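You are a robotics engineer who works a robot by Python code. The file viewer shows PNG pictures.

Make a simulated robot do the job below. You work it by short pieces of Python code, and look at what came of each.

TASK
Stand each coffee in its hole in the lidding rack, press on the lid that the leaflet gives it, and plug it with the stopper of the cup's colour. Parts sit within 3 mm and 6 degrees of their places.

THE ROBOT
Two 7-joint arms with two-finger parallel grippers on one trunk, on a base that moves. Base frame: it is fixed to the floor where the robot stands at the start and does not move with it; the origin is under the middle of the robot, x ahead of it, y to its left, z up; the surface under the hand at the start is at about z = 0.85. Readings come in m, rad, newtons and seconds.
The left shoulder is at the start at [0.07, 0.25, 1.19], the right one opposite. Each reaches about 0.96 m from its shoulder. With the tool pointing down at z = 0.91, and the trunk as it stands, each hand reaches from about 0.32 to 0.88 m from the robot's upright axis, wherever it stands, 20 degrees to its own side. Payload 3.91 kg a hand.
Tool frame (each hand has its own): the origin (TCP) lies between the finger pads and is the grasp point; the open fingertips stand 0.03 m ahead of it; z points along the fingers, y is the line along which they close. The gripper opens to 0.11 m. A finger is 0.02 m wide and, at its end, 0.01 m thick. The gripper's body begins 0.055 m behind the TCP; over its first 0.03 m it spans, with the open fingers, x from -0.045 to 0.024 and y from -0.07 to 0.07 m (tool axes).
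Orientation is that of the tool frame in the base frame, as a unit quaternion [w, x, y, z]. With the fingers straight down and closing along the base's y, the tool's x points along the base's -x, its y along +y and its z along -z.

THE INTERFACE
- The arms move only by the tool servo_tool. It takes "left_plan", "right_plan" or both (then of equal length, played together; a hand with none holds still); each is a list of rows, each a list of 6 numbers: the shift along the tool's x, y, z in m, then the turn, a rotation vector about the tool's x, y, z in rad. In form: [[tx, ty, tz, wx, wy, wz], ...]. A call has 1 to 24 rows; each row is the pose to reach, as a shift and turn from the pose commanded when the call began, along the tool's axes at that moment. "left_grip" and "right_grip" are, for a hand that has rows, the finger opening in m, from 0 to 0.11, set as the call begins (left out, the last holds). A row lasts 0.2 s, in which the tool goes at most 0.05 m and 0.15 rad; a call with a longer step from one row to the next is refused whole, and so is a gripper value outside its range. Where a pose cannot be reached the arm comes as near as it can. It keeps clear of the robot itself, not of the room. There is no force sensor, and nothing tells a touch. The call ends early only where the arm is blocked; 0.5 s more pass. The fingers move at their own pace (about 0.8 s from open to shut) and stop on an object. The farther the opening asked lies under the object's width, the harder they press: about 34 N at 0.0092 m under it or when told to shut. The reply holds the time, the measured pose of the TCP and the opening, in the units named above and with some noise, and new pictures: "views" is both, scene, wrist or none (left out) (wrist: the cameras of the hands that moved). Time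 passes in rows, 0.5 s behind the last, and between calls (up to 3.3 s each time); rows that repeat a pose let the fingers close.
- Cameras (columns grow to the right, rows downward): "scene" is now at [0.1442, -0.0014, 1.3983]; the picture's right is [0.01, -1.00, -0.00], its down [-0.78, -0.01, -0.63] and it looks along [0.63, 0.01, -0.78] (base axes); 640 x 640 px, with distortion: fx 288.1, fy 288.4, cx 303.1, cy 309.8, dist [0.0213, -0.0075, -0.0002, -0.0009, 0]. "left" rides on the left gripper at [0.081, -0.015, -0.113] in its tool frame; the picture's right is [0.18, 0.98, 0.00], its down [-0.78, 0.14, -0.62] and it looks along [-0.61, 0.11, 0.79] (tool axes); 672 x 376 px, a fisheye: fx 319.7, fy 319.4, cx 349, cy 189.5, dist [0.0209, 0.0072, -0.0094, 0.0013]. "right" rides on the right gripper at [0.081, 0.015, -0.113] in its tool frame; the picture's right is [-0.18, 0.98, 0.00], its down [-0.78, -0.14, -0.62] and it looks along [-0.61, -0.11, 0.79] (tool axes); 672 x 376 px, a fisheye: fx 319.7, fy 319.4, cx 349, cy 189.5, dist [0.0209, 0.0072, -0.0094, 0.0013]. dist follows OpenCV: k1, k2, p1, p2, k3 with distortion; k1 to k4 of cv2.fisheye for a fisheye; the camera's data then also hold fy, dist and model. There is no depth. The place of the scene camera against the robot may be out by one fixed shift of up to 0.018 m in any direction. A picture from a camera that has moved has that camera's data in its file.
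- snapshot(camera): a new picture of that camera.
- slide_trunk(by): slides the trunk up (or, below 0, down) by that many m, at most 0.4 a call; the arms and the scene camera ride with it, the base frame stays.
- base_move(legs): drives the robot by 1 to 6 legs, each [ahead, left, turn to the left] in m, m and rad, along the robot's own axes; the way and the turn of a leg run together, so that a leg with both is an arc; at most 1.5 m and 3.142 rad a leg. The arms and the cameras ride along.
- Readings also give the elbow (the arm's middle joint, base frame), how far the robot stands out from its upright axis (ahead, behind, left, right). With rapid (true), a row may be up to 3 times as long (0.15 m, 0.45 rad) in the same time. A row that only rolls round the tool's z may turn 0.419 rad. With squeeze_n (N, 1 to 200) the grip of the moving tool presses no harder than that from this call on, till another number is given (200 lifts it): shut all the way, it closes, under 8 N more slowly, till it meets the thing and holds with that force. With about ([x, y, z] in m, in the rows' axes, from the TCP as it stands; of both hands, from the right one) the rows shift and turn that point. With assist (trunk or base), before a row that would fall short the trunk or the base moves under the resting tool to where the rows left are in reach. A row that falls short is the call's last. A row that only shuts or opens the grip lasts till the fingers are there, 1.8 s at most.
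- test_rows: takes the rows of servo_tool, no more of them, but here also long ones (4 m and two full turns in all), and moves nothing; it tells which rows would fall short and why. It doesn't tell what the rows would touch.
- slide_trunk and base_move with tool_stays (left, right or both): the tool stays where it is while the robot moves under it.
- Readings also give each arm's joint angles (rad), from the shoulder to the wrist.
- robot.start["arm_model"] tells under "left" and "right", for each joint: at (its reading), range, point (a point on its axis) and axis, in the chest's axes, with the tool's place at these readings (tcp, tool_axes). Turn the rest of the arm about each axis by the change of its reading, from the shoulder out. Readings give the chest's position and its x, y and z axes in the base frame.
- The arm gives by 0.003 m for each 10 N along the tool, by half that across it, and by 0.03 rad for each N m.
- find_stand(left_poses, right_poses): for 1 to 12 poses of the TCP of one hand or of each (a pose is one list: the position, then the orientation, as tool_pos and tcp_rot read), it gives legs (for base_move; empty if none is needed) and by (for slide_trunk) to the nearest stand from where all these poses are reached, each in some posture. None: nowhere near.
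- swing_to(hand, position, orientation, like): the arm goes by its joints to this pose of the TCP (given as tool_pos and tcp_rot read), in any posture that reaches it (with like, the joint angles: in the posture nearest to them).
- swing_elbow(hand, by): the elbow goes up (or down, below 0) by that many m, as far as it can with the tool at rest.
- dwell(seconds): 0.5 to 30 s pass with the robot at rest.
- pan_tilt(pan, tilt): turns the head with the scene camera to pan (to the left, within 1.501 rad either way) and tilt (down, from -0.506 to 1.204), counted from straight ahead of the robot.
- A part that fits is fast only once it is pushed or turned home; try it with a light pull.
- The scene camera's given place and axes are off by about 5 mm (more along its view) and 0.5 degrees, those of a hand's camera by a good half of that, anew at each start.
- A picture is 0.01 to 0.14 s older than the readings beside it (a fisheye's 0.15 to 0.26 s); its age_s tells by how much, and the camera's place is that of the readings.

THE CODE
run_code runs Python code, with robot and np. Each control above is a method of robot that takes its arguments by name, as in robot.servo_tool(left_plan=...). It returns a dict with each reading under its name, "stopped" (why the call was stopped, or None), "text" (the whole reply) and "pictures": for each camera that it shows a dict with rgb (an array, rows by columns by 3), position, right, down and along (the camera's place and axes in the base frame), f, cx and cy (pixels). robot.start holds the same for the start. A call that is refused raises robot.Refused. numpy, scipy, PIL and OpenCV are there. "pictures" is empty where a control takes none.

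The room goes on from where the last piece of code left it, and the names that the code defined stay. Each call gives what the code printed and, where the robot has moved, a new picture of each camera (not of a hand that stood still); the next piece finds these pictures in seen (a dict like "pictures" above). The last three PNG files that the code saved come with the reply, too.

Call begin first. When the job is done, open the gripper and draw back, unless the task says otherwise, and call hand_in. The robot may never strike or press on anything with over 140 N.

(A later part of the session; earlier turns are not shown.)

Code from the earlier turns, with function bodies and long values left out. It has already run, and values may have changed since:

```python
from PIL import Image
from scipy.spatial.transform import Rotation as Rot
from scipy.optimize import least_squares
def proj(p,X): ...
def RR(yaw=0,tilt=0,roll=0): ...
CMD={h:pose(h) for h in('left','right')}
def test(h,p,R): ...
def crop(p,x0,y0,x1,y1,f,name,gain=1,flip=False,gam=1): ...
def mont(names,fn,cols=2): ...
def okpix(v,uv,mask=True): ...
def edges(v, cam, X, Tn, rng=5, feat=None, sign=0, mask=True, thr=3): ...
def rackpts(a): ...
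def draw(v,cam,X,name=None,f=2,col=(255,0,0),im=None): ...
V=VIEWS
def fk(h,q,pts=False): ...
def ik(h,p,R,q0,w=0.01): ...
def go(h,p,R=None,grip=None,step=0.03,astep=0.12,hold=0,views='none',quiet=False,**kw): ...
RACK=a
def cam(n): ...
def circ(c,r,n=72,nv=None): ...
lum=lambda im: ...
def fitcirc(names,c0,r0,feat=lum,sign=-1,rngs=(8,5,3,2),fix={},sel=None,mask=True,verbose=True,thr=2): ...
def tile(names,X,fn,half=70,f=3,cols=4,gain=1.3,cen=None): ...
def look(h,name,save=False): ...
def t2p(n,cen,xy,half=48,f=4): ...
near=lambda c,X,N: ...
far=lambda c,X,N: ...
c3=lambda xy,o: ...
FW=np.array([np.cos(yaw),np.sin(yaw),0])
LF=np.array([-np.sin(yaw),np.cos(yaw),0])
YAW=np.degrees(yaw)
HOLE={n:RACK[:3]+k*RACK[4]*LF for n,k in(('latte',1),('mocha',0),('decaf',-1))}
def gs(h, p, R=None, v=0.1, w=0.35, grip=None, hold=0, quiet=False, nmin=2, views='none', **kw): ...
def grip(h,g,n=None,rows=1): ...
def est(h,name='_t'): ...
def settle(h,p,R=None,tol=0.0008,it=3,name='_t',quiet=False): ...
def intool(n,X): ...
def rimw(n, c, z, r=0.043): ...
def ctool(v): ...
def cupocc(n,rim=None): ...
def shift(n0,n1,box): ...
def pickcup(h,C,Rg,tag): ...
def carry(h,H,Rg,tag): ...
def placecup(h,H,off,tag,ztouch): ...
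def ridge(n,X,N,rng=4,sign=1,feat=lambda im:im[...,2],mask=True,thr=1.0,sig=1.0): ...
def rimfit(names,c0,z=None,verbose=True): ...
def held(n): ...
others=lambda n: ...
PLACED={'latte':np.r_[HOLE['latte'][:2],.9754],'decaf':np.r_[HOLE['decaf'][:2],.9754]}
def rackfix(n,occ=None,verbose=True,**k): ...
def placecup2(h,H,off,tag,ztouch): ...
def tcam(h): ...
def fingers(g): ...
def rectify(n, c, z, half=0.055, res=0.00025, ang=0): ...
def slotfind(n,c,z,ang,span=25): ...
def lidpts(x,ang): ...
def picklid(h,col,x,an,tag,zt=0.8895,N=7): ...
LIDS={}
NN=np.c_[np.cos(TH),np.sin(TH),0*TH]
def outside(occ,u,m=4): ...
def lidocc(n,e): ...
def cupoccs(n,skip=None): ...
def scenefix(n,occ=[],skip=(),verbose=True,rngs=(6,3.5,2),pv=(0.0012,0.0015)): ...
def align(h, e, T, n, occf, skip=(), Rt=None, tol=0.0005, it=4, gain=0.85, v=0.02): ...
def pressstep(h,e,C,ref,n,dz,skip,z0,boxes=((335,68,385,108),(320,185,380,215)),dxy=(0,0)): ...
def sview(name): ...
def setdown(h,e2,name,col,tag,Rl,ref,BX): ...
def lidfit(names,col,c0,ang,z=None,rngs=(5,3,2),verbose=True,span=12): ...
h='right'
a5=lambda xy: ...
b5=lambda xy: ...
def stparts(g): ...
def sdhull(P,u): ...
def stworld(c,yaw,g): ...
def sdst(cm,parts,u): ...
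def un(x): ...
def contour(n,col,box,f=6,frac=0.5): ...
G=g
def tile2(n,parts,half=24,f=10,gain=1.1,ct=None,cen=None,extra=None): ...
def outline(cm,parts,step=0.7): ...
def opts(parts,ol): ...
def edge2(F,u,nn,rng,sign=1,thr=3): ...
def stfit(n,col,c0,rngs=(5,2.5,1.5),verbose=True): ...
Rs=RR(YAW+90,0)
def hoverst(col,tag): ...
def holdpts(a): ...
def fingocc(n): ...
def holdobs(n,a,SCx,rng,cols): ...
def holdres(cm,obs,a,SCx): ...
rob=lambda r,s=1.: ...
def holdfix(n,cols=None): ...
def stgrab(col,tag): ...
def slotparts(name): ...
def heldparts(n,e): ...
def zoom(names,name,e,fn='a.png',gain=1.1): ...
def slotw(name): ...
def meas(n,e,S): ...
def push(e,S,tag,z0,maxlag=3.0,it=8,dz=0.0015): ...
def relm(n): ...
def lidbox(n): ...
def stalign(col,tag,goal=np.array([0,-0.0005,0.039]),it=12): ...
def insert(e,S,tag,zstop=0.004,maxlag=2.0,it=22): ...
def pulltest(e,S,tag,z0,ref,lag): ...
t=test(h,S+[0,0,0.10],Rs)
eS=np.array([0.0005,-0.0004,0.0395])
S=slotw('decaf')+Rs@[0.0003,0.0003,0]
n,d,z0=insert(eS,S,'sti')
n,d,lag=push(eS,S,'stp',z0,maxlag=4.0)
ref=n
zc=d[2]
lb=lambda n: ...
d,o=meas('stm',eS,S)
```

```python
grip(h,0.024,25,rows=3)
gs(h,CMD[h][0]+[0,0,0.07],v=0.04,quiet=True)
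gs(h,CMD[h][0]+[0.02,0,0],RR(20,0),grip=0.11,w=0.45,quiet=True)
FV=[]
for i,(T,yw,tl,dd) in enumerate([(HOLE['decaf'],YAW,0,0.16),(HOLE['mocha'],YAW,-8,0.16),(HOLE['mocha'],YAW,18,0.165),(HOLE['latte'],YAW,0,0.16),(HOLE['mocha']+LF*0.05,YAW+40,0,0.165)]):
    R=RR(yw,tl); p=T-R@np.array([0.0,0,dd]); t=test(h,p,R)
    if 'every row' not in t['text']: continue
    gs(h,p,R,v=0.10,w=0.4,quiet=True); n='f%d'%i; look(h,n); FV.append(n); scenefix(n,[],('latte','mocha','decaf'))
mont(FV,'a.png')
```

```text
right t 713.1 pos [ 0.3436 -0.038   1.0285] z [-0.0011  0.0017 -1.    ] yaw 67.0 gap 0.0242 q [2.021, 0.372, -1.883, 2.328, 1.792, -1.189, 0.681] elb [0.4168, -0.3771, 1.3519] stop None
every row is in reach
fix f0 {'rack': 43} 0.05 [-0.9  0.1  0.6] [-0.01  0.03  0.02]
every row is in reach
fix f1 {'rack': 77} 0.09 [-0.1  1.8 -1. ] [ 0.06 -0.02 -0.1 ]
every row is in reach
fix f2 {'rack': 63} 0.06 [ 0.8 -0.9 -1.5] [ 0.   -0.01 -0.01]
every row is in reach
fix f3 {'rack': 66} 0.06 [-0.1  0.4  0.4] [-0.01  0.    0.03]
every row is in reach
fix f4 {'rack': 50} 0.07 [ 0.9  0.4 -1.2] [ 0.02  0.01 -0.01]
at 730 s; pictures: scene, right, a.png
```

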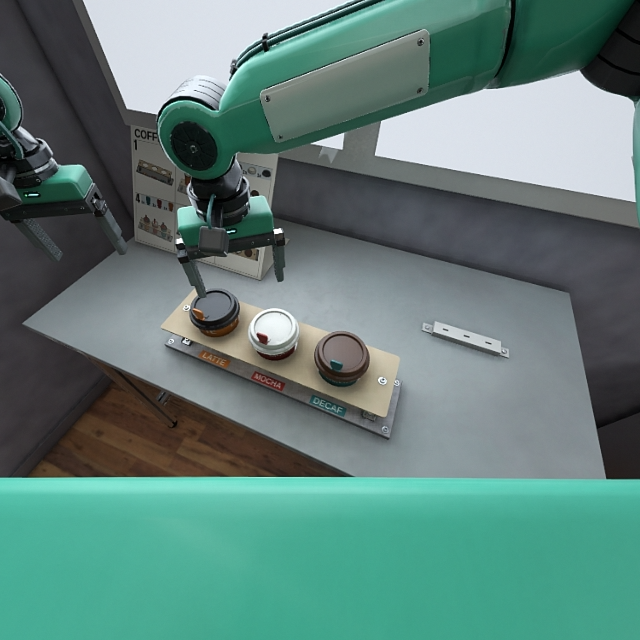

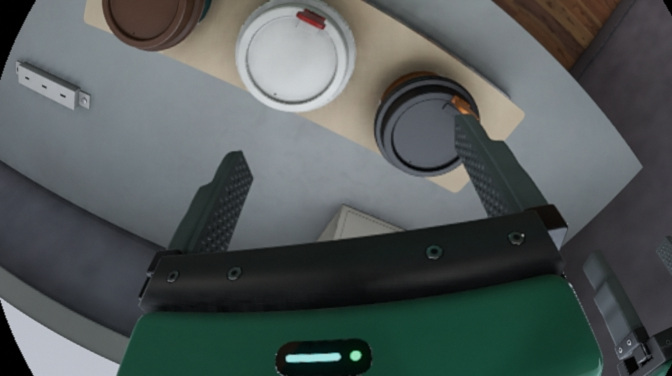

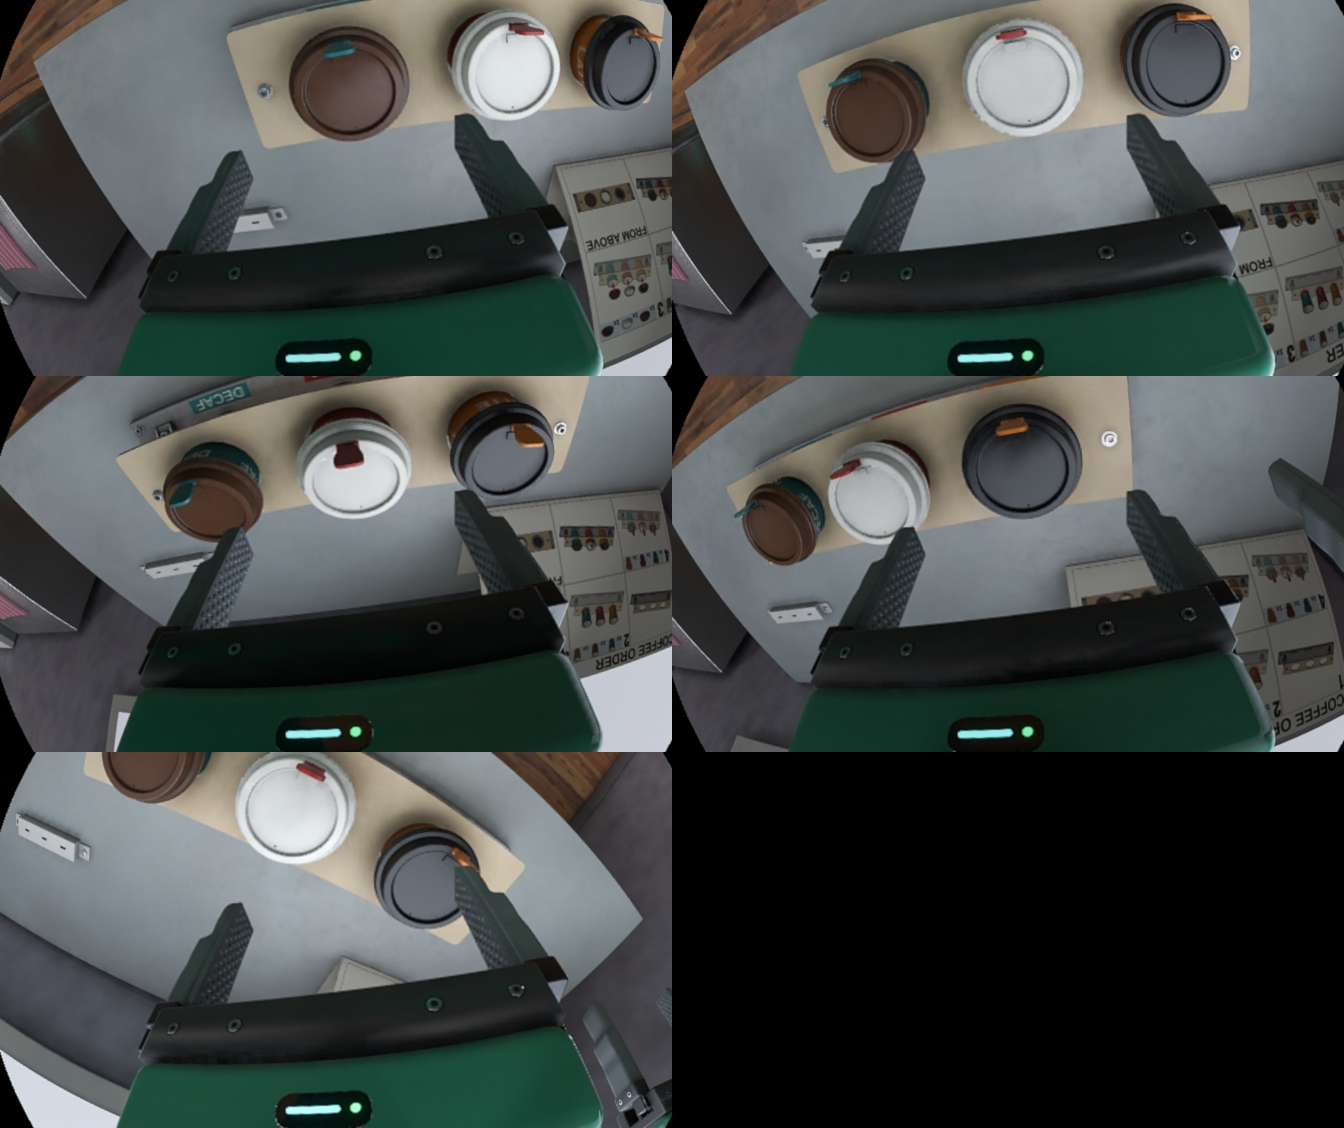

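```python
def lidfull(names,col,c0):
    x=np.r_[c0[:3],0,0]
    def mk(y):
        Rm=Rot.from_rotvec([y[3],y[4],0]); return y[:3]+Rm.apply(NN*.0399 if col=='white' else np.vstack([NN*.0398,NN*.0471-[0,0,.019]]))
    N=NN if col=='white' else np.vstack([NN,NN])
    for rng in(3,2,1.5):
        X=mk(x);E={}
        for n in names:
            cm=cam(n); nr=((cm['position']-X)*N).sum(1)
            k=((nr>0.01)|(nr<-0.06)) if col=='white' else np.r_[nr[:72]<-0.10,nr[72:]>-0.02]
            k&=(N@FW>-0.9)|(np.arange(len(N))>=72)
            I,u,nn=edges(V[n],cm,X[k],N[k],rng,lambda im:im[...,2] if col=='white' else im.mean(2),-1 if col=='white' else 1,True,3); E[n]=(np.where(k)[0][I],u,nn)
        so=least_squares(lambda y:np.concatenate([((proj(cam(n),mk(y)[E[n][0]])-E[n][1])*E[n][2]).sum(1) for n in names if len(E[n][0])]),x,loss='cauchy',f_scale=.5,x_scale=1e-3); x=so.x
    return x,np.median(abs(so.fun)),len(so.fun)
rows=[]
for name,col,sc_,ns in(('latte','black','orange',['f0','f1','f2','f3']),('mocha','white','red',['f0','f2','f3','f4']),('decaf','brown','teal',['f0','f1','f2','f3'])):
    x,m,k=lidfull(ns,col,LIDS[name][1]); print(name,'offset mm',((x[:2]-HOLE[name][:2])*1000).round(1),'top z',x[2].round(4),'tilt deg',np.degrees(x[3:]).round(1),m.round(2),k)
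    y=np.r_[x[:3]-FW*0.0367,np.radians(YAW+90)]; mk=lambda y:stworld(y[:3],y[3],G); y0=y.copy()
    for rng in(2.5,1.5):
        ob=[]
        for n in ns:
            cm=cam(n); im=V[n]['rgb']; F={'orange':im[...,0]-im[...,2],'red':im[...,0]-2*im[...,1],'teal':im[...,1]-im[...,0]}[sc_]
            ol=outline(cm,mk(y),1.0); nn=np.array([o[4] for o in ol]); u0=proj(cm,opts(mk(y),ol)); ok,u=edge2(F,u0,nn,rng,-1,3); ok&=okpix(V[n],u0); ob.append((cm,ol,nn,ok,u))
        so=least_squares(lambda y:np.concatenate([((proj(cm,opts(mk(y),ol))-u)*nn).sum(1)[ok] for cm,ol,nn,ok,u in ob]),y,loss='cauchy',f_scale=.5,x_scale=1e-3); y=so.x
    print('  stopper vs slot mm',((y-y0)[:3]*1000).round(1),'vs ideal',((y[:2]-(HOLE[name]-FW*0.0367)[:2])*1000).round(1),'yaw',np.degrees(y[3]-y0[3]).round(1))
    rows.append(np.hstack([tile2(n,mk(y0),half=22,f=8,gain=1.5) for n in ns]))
Image.fromarray(np.vstack(rows)).save('a.png')
```

```text
latte offset mm [0.2 0.5] top z 0.989 tilt deg [ 0.1 -0.7] 0.17 191
  stopper vs slot mm [0.3 0.7 0.3] vs ideal [0.5 1.1] yaw 0.5
mocha offset mm [0.4 2. ] top z 0.9889 tilt deg [-0.4 -0.5] 0.25 183
  stopper vs slot mm [-0.2  0.   0.5] vs ideal [0.3 2. ] yaw -0.3
decaf offset mm [-0.3 -0.4] top z 0.9898 tilt deg [ 2.6 -0.8] 0.15 200
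  stopper vs slot mm [ 0.4  1.  -0.4] vs ideal [0.1 0.6] yaw -0.1
at 730 s; pictures: a.png
```

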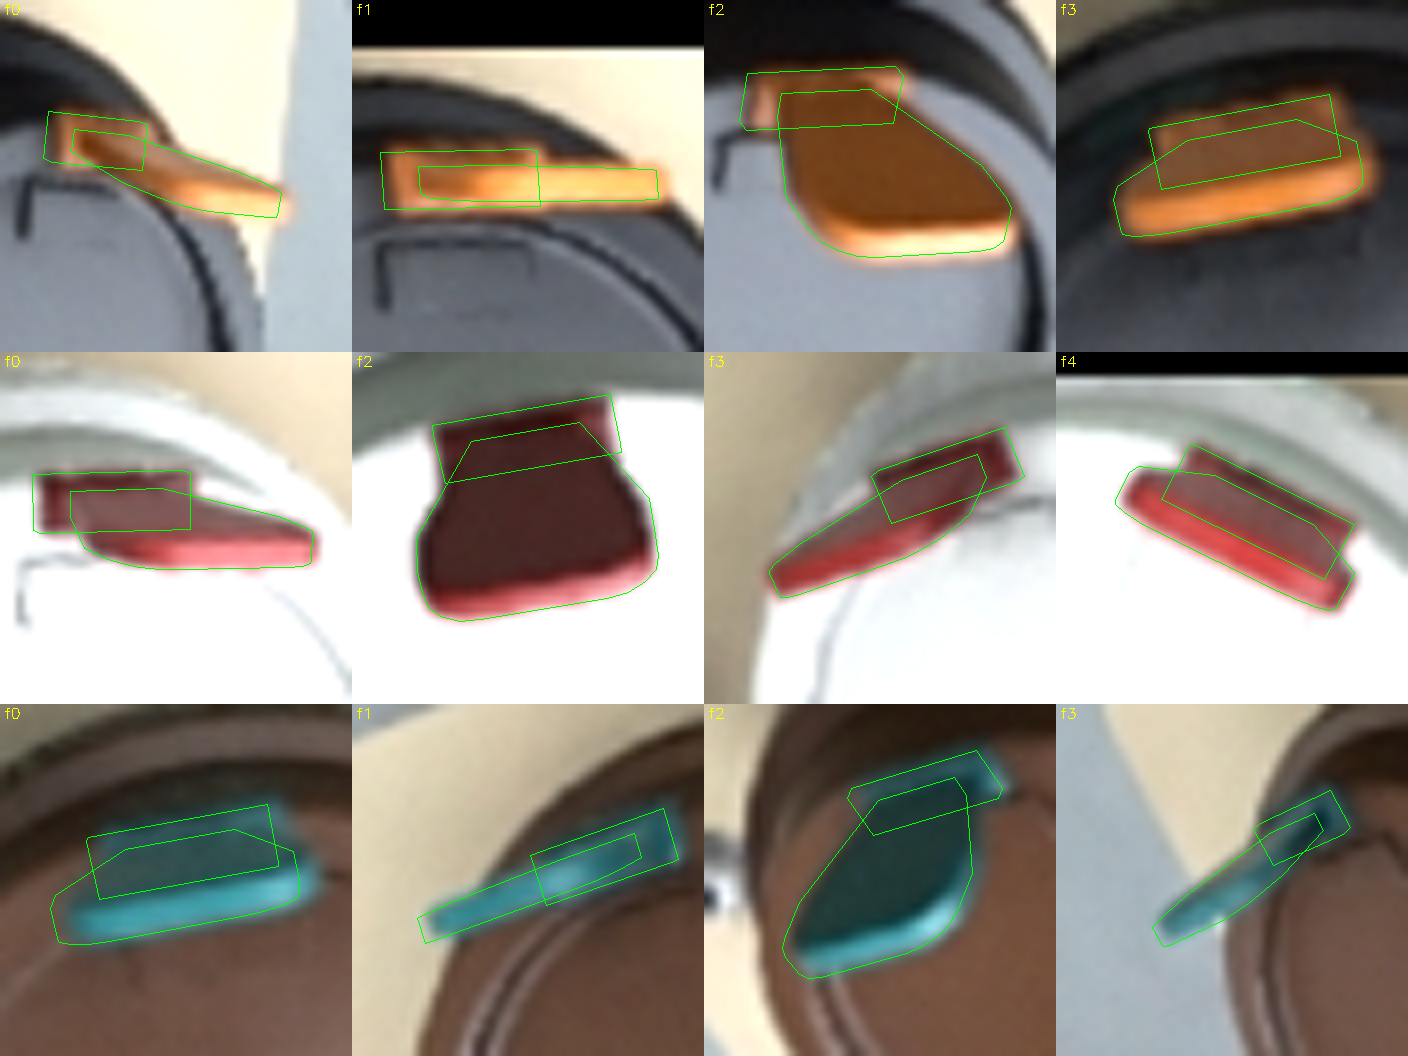

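```python
for i,(p,yw,tl) in enumerate([(HOLE['decaf']-LF*0.05+[0,0,0.15],YAW+90,10),(HOLE['decaf']-LF*0.10+[0,0,0.15],YAW,0),(HOLE['decaf']+FW*0.0+[0,0,0.14],YAW+45,0)]):
    R=RR(yw,tl); t=test(h,p,R)
    if 'every row' not in t['text']: continue
    gs(h,p,R,v=0.10,w=0.4,quiet=True); n='g%d'%i; look(h,n); scenefix(n,[],('latte','mocha','decaf'))
for n in('f0','f1','f2','f3','f4','sru'):
    x,an=lidfit([n],'white',LIDS['mocha'][1],YAW+180,0.989,verbose=False); print(n,'mocha',((x[:2]-HOLE['mocha'][:2])*1000).round(1),x[3].round(4))
gv=[n for n in('g0','g1','g2') if n in V]
for ns in(gv,gv+['f0'],gv+['f0','f1','f2','f3']):
    x,m,k=lidfull(ns,'brown',LIDS['decaf'][1]); print(ns,'offset mm',((x[:2]-HOLE['decaf'][:2])*1000).round(1),'top z',x[2].round(4),'tilt deg',np.degrees(x[3:]).round(1),m.round(2),k)
tile(gv+['f1','f2','f3'],lidpts(np.r_[x[:2],.989,.0399],YAW+180),'a.png',half=70,f=3.5,cols=3,gain=1.7);
```

```text
every row is in reach
fix g0 {'rack': 56} 0.07 [-0.2 -0.4 -0.5] [-0.04  0.02  0.01]
every row is in reach
fix g1 {'rack': 36} 0.05 [-1.6 -0.7  0.3] [-0.03  0.04  0.04]
every row is in reach
fix g2 {'rack': 70} 0.12 [0.5 0.7 0.2] [-0.    0.    0.09]
f0 mocha [0.6 1.9] 0.0401
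f1 mocha [0.9 3.2] 0.0416
f2 mocha [0.1 1.8] 0.04
f3 mocha [0.5 2.2] 0.0402
f4 mocha [0.8 2.3] 0.0401
sru mocha [0.1 1.2] 0.04
['g0', 'g1', 'g2'] offset mm [-0.2 -0.3] top z 0.9891 tilt deg [ 0.3 -0.5] 0.09 123
['g0', 'g1', 'g2', 'f0'] offset mm [-0.3 -0.1] top z 0.9888 tilt deg [ 0.2 -1. ] 0.13 168
['g0', 'g1', 'g2', 'f0', 'f1', 'f2', 'f3'] offset mm [-0.3 -0.7] top z 0.989 tilt deg [ 1.8 -0.8] 0.18 320
at 741 s; pictures: scene, right, a.png
```

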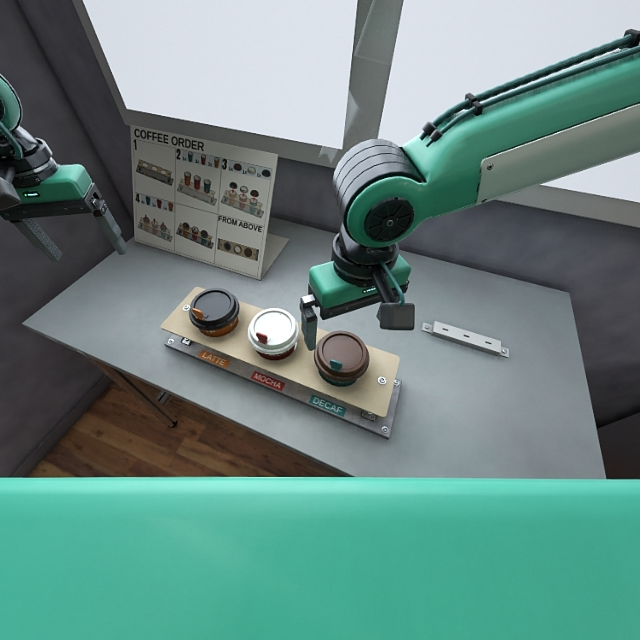

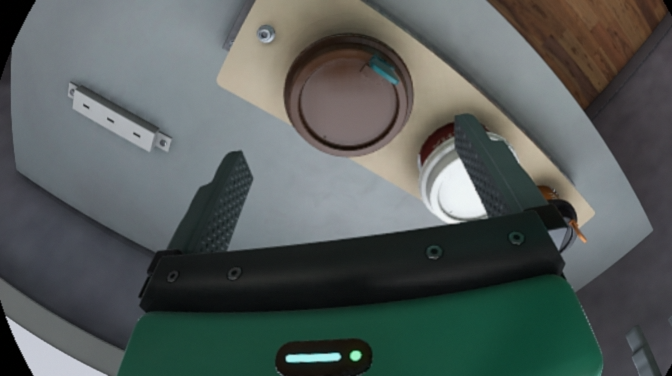

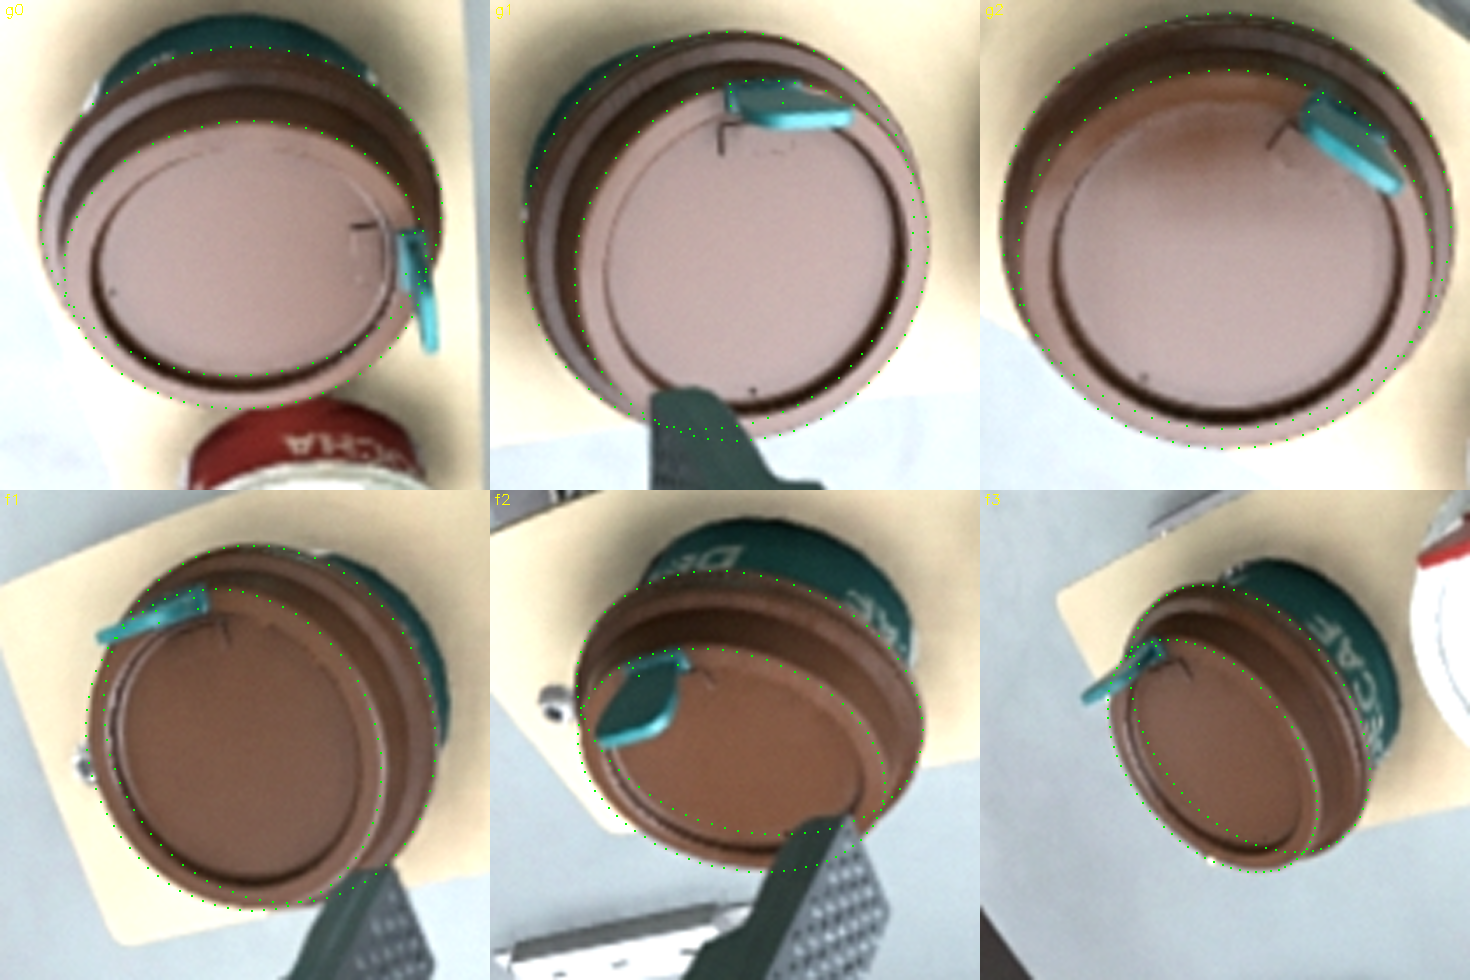

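```python
xm=np.r_[HOLE['mocha'][:2]+[0.0005,0.002],0.989,0.040]; LIDS['mocha']=('white',xm,YAW+180); PLACED['mocha']=np.r_[xm[:2],.9754]
LIDS['latte']=('black',np.r_[HOLE['latte'][:2]+[0.0002,0.0007],.989,.040],YAW+180)
LIDS['decaf']=('brown',np.r_[HOLE['decaf'][:2]+[-0.0002,-0.0002],.989,.040],YAW+180)
Rl=RR(YAW,0); eL=np.array([0,-0.0004,0.0205])
gs(h,np.r_[xm[:2],1.08],Rl,v=0.1,w=0.4,grip=0.094,quiet=True)
gs(h,np.r_[xm[:2],1.035],Rl,v=0.05,quiet=True)
p,R=align(h,eL,xm[:3]+[0,0,0.020],'m0',fingocc,(),Rl,tol=0.001,it=2,gain=0.6)
p,R=align(h,eL,xm[:3],'m1',fingocc,(),Rl,tol=0.0007,it=3,gain=0.55)
draw(V['m1'],cam('m1'),np.vstack([rackpts(RACK)[0]]+[lidpts(*LIDS[k][1:]) for k in LIDS]),'a.png');
```

```text
err [-1.57 -1.14  5.16] rot [-0.1   0.27  0.47]
  err [0.07 0.6  0.17] rot [-0.11 -0.12 -0.01]
  err [ 0.16  0.46 20.17] rot [-0.11 -0.14 -0.01]
  err [-1.03 -0.02  0.71] rot [-0.14 -0.2  -0.02]
  err [-0.91 -0.07 -0.11] rot [-0.11 -0.15 -0.02]
  err [ 0.73  0.07 -0.76] rot [-0.13 -0.15  0.01]
at 751 s; pictures: scene, right, a.png
```

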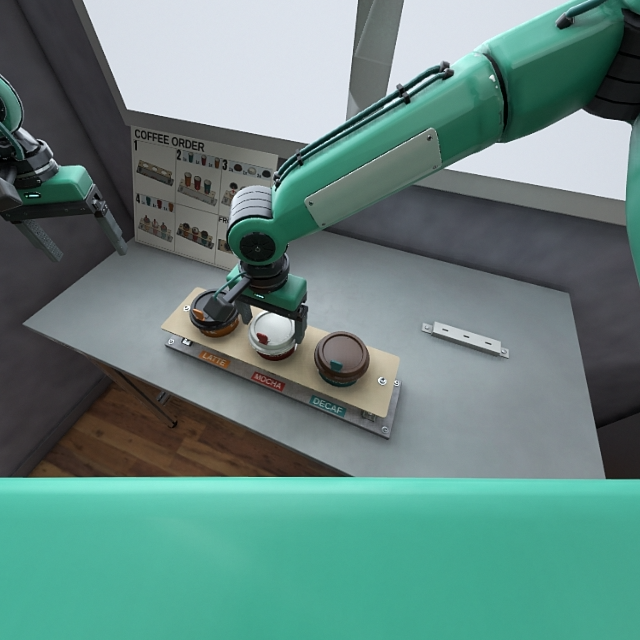

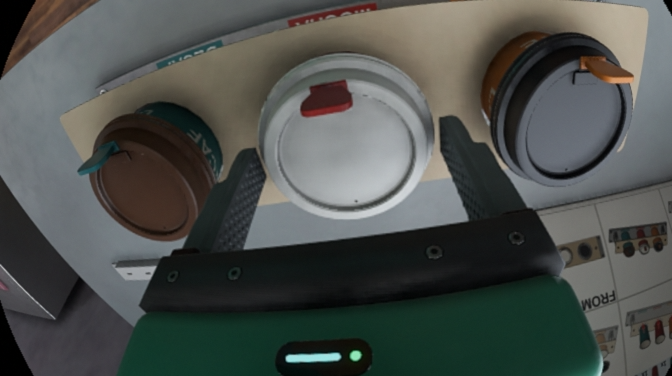

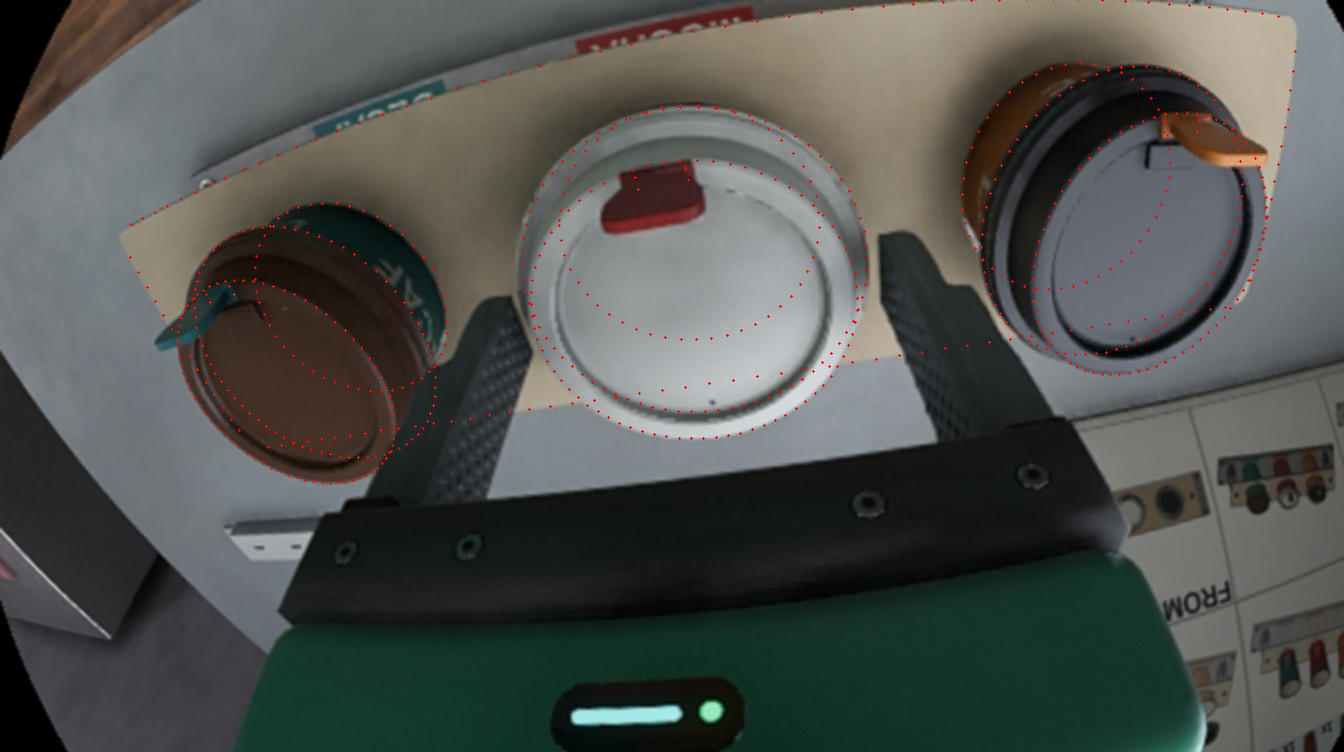

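```python
Hm=np.r_[HOLE['mocha'][:2],0.989]
grip(h,0.070,8,rows=8)
look(h,'m2'); scenefix('m2',[lidocc('m2',eL)],('mocha',),False); x,an=lidfit(['m2'],'white',xm,YAW+180,0.989); eL=intool('m2',x[:3]); print(eL,(x[:3]-Hm)*1000)
def mm(n):
    look(h,n); scenefix(n,[lidocc(n,eL)],('mocha',),False); p,R=ctool(V[n]); d=p+R@eL-Hm; print((d*1000).round(1),'slip',shift('m2',n,(295,75,360,120)).round(1)); return d
d=x[:3]-Hm
gs(h,CMD[h][0]+[-d[0]*.6,-d[1]*.6,0.002],quiet=True); d=mm('m3')
for i in range(5):
    if np.hypot(d[0],d[1])<0.0006: break
    gs(h,CMD[h][0]+[-d[0]*.55,-d[1]*.55,0],quiet=True); d=mm('m3')
for i in range(3):
    gs(h,CMD[h][0]+[0,0,-0.0015],quiet=True); d=mm('m4')
    if d[2]<0.0003 and i>0: break
grip(h,0.093,8,rows=4)
gs(h,CMD[h][0]+[0,0,0.06],v=0.05)
look(h,'m5'); scenefix('m5',[],('mocha',)); x,an=lidfit(['m5'],'white',Hm,YAW+180,0.989); print('mocha offset',(x[:2]-Hm[:2])*1000)
```

```text
right t 753.5 pos [0.4284 0.0682 1.0093] z [-0.0004 -0.002  -1.    ] yaw -23.54 gap 0.0807 q [2.063, 0.073, -2.016, 1.922, 1.946, -1.059, 2.051] elb [0.4259, -0.2613, 1.3755] stop None
lid [0.4259 0.0665 0.989  0.0402] n 53 med 0.11 slot [[153.5297, 0.0366, 47.204]]
[ 0.001  -0.0004  0.0202] [-0.0944  1.6718  0.    ]
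[-0.   1.5  0.1] slip [ 0.1 -0. ]
[-0.4  0.1  0.9] slip [ 0.1 -0. ]
[-0.1  0.1  0.1] slip [ 0.1 -0.1]
[-0.1 -0.2  0. ] slip [ 0.1 -0. ]
right t 759.8 pos [0.4278 0.0659 1.0076] z [ 0.0063  0.0007 -1.    ] yaw -23.54 gap 0.0931 q [2.066, 0.075, -2.019, 1.932, 1.936, -1.056, 2.059] elb [0.4258, -0.2611, 1.3767] stop None
right t 761.7 pos [0.428  0.0647 1.069 ] z [ 0.0063  0.0007 -1.    ] yaw -23.54 gap 0.0931 q [2.138, 0.119, -1.932, 1.915, 2.039, -1.155, 2.005] elb [0.4105, -0.2793, 1.4003] stop None
fix m5 {'rack': 58, 'latte': 61, 'decaf': 48} 0.21 [-1.1 -1.3  0.8] [ 0.03 -0.1   0.15]
lid [0.4261 0.0644 0.989  0.0401] n 53 med 0.1 slot [[153.1297, 0.037, 55.2829]]
mocha offset [ 0.0839 -0.3986]
at 762 s; pictures: scene, right
```

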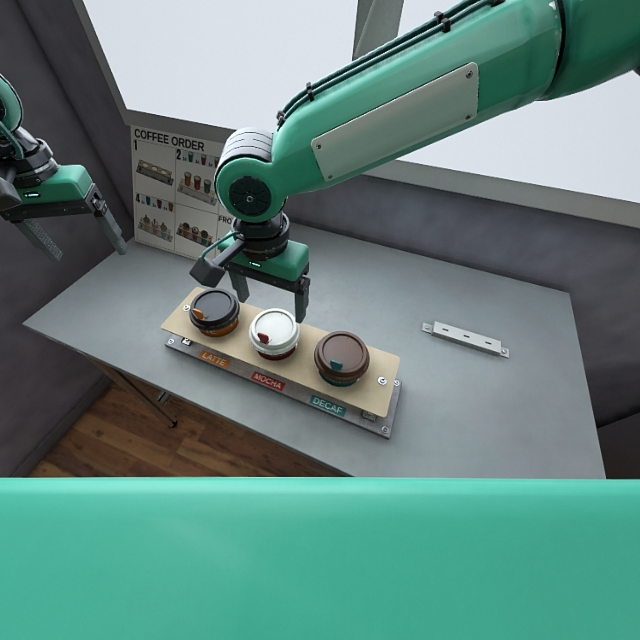

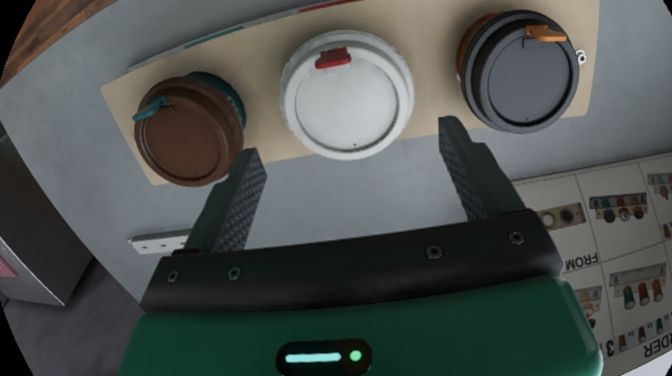

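```python
r=gs('right',CMD['right'][0]+np.array([0,0,0.05]),v=0.06,grip=0.11)
r=gs('right',[0.48,-0.33,1.14],RR(-23,0),v=0.14,w=0.4)
r=robot.dwell(seconds=2.0)
print(r['text'][:1500])
s=robot.snapshot(camera='scene')
from PIL import Image
im=Image.fromarray(s['pictures']['scene']['rgb'].astype('uint8'))
im.crop((140,220,460,480)).resize((1280,1040),Image.LANCZOS).save('final_crop.png')
```

```text
right t 763.5 pos [0.4281 0.0649 1.1178] z [ 0.0059 -0.0012 -1.    ] yaw -23.54 gap 0.1098 q [2.19, 0.148, -1.868, 1.887, 2.115, -1.239, 1.963] elb [0.3976, -0.2905, 1.418] stop None
right t 767.4 pos [ 0.4794 -0.3301  1.1396] z [-0.0039  0.0008 -1.    ] yaw -23.07 gap 0.1098 q [2.32, 1.107, -2.079, 2.046, 1.93, -1.585, 1.262] elb [0.2192, -0.5997, 1.3217] stop None
time_s: 769.4
left_tool_pos: [0.5, 0.3624, 1.1174]
left_tcp_rot: [0.0, -0.086, 0.996, -0.002]
left_finger_gap: 0.0902
left_joint angles: [1.803, 1.187, -1.531, 1.981, -1.384, 1.765, -2.155]
left_elbow: [0.2334, 0.6143, 1.2301]
right_tool_pos: [0.4795, -0.33, 1.1396]
right_tcp_rot: [-0.002, 0.2, 0.98, 0.0]
right_finger_gap: 0.1098
right_joint angles: [2.318, 1.107, -2.079, 2.046, 1.93, -1.585, 1.262]
right_elbow: [0.2192, -0.5997, 1.3217]
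trunk travel left (down, up): [-0.628, 0.312]
robot x, y, heading: [-0.0015, 0.005, -0.005]
stands out: [0.555, 0.29, 0.687, 0.681]
chest position: [0.0038, -0.0004, 1.1926]
chest axes: [[1.0, 0.0, -0.0031], [0.0, 1.0, -0.0001], [0.0031, 0.0001, 1.0]]
head pan, tilt: [0.002, 0.888]
at 769 s; pictures: scene, right, final_crop.png
```

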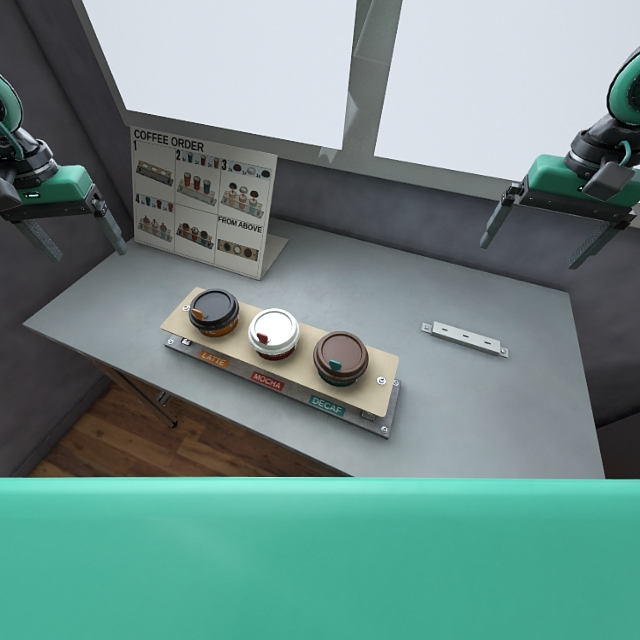

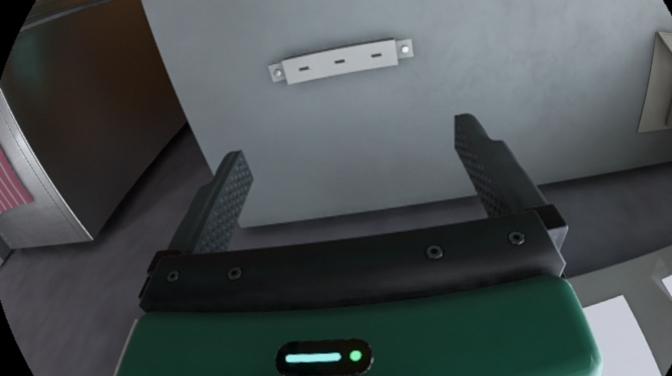

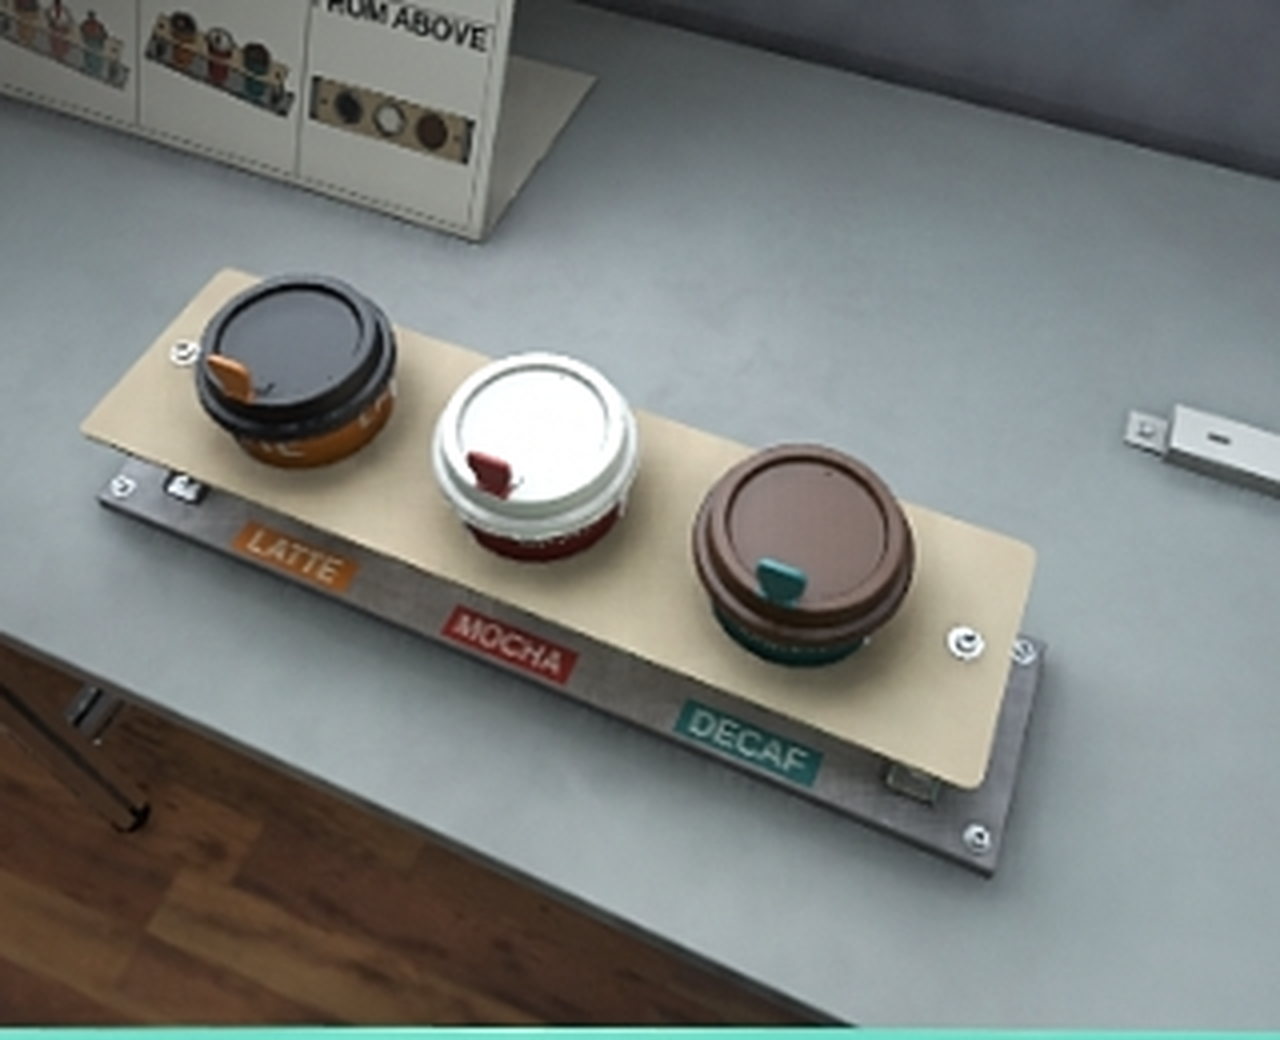

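Request:
hand_in()

```text
Handed in.
```

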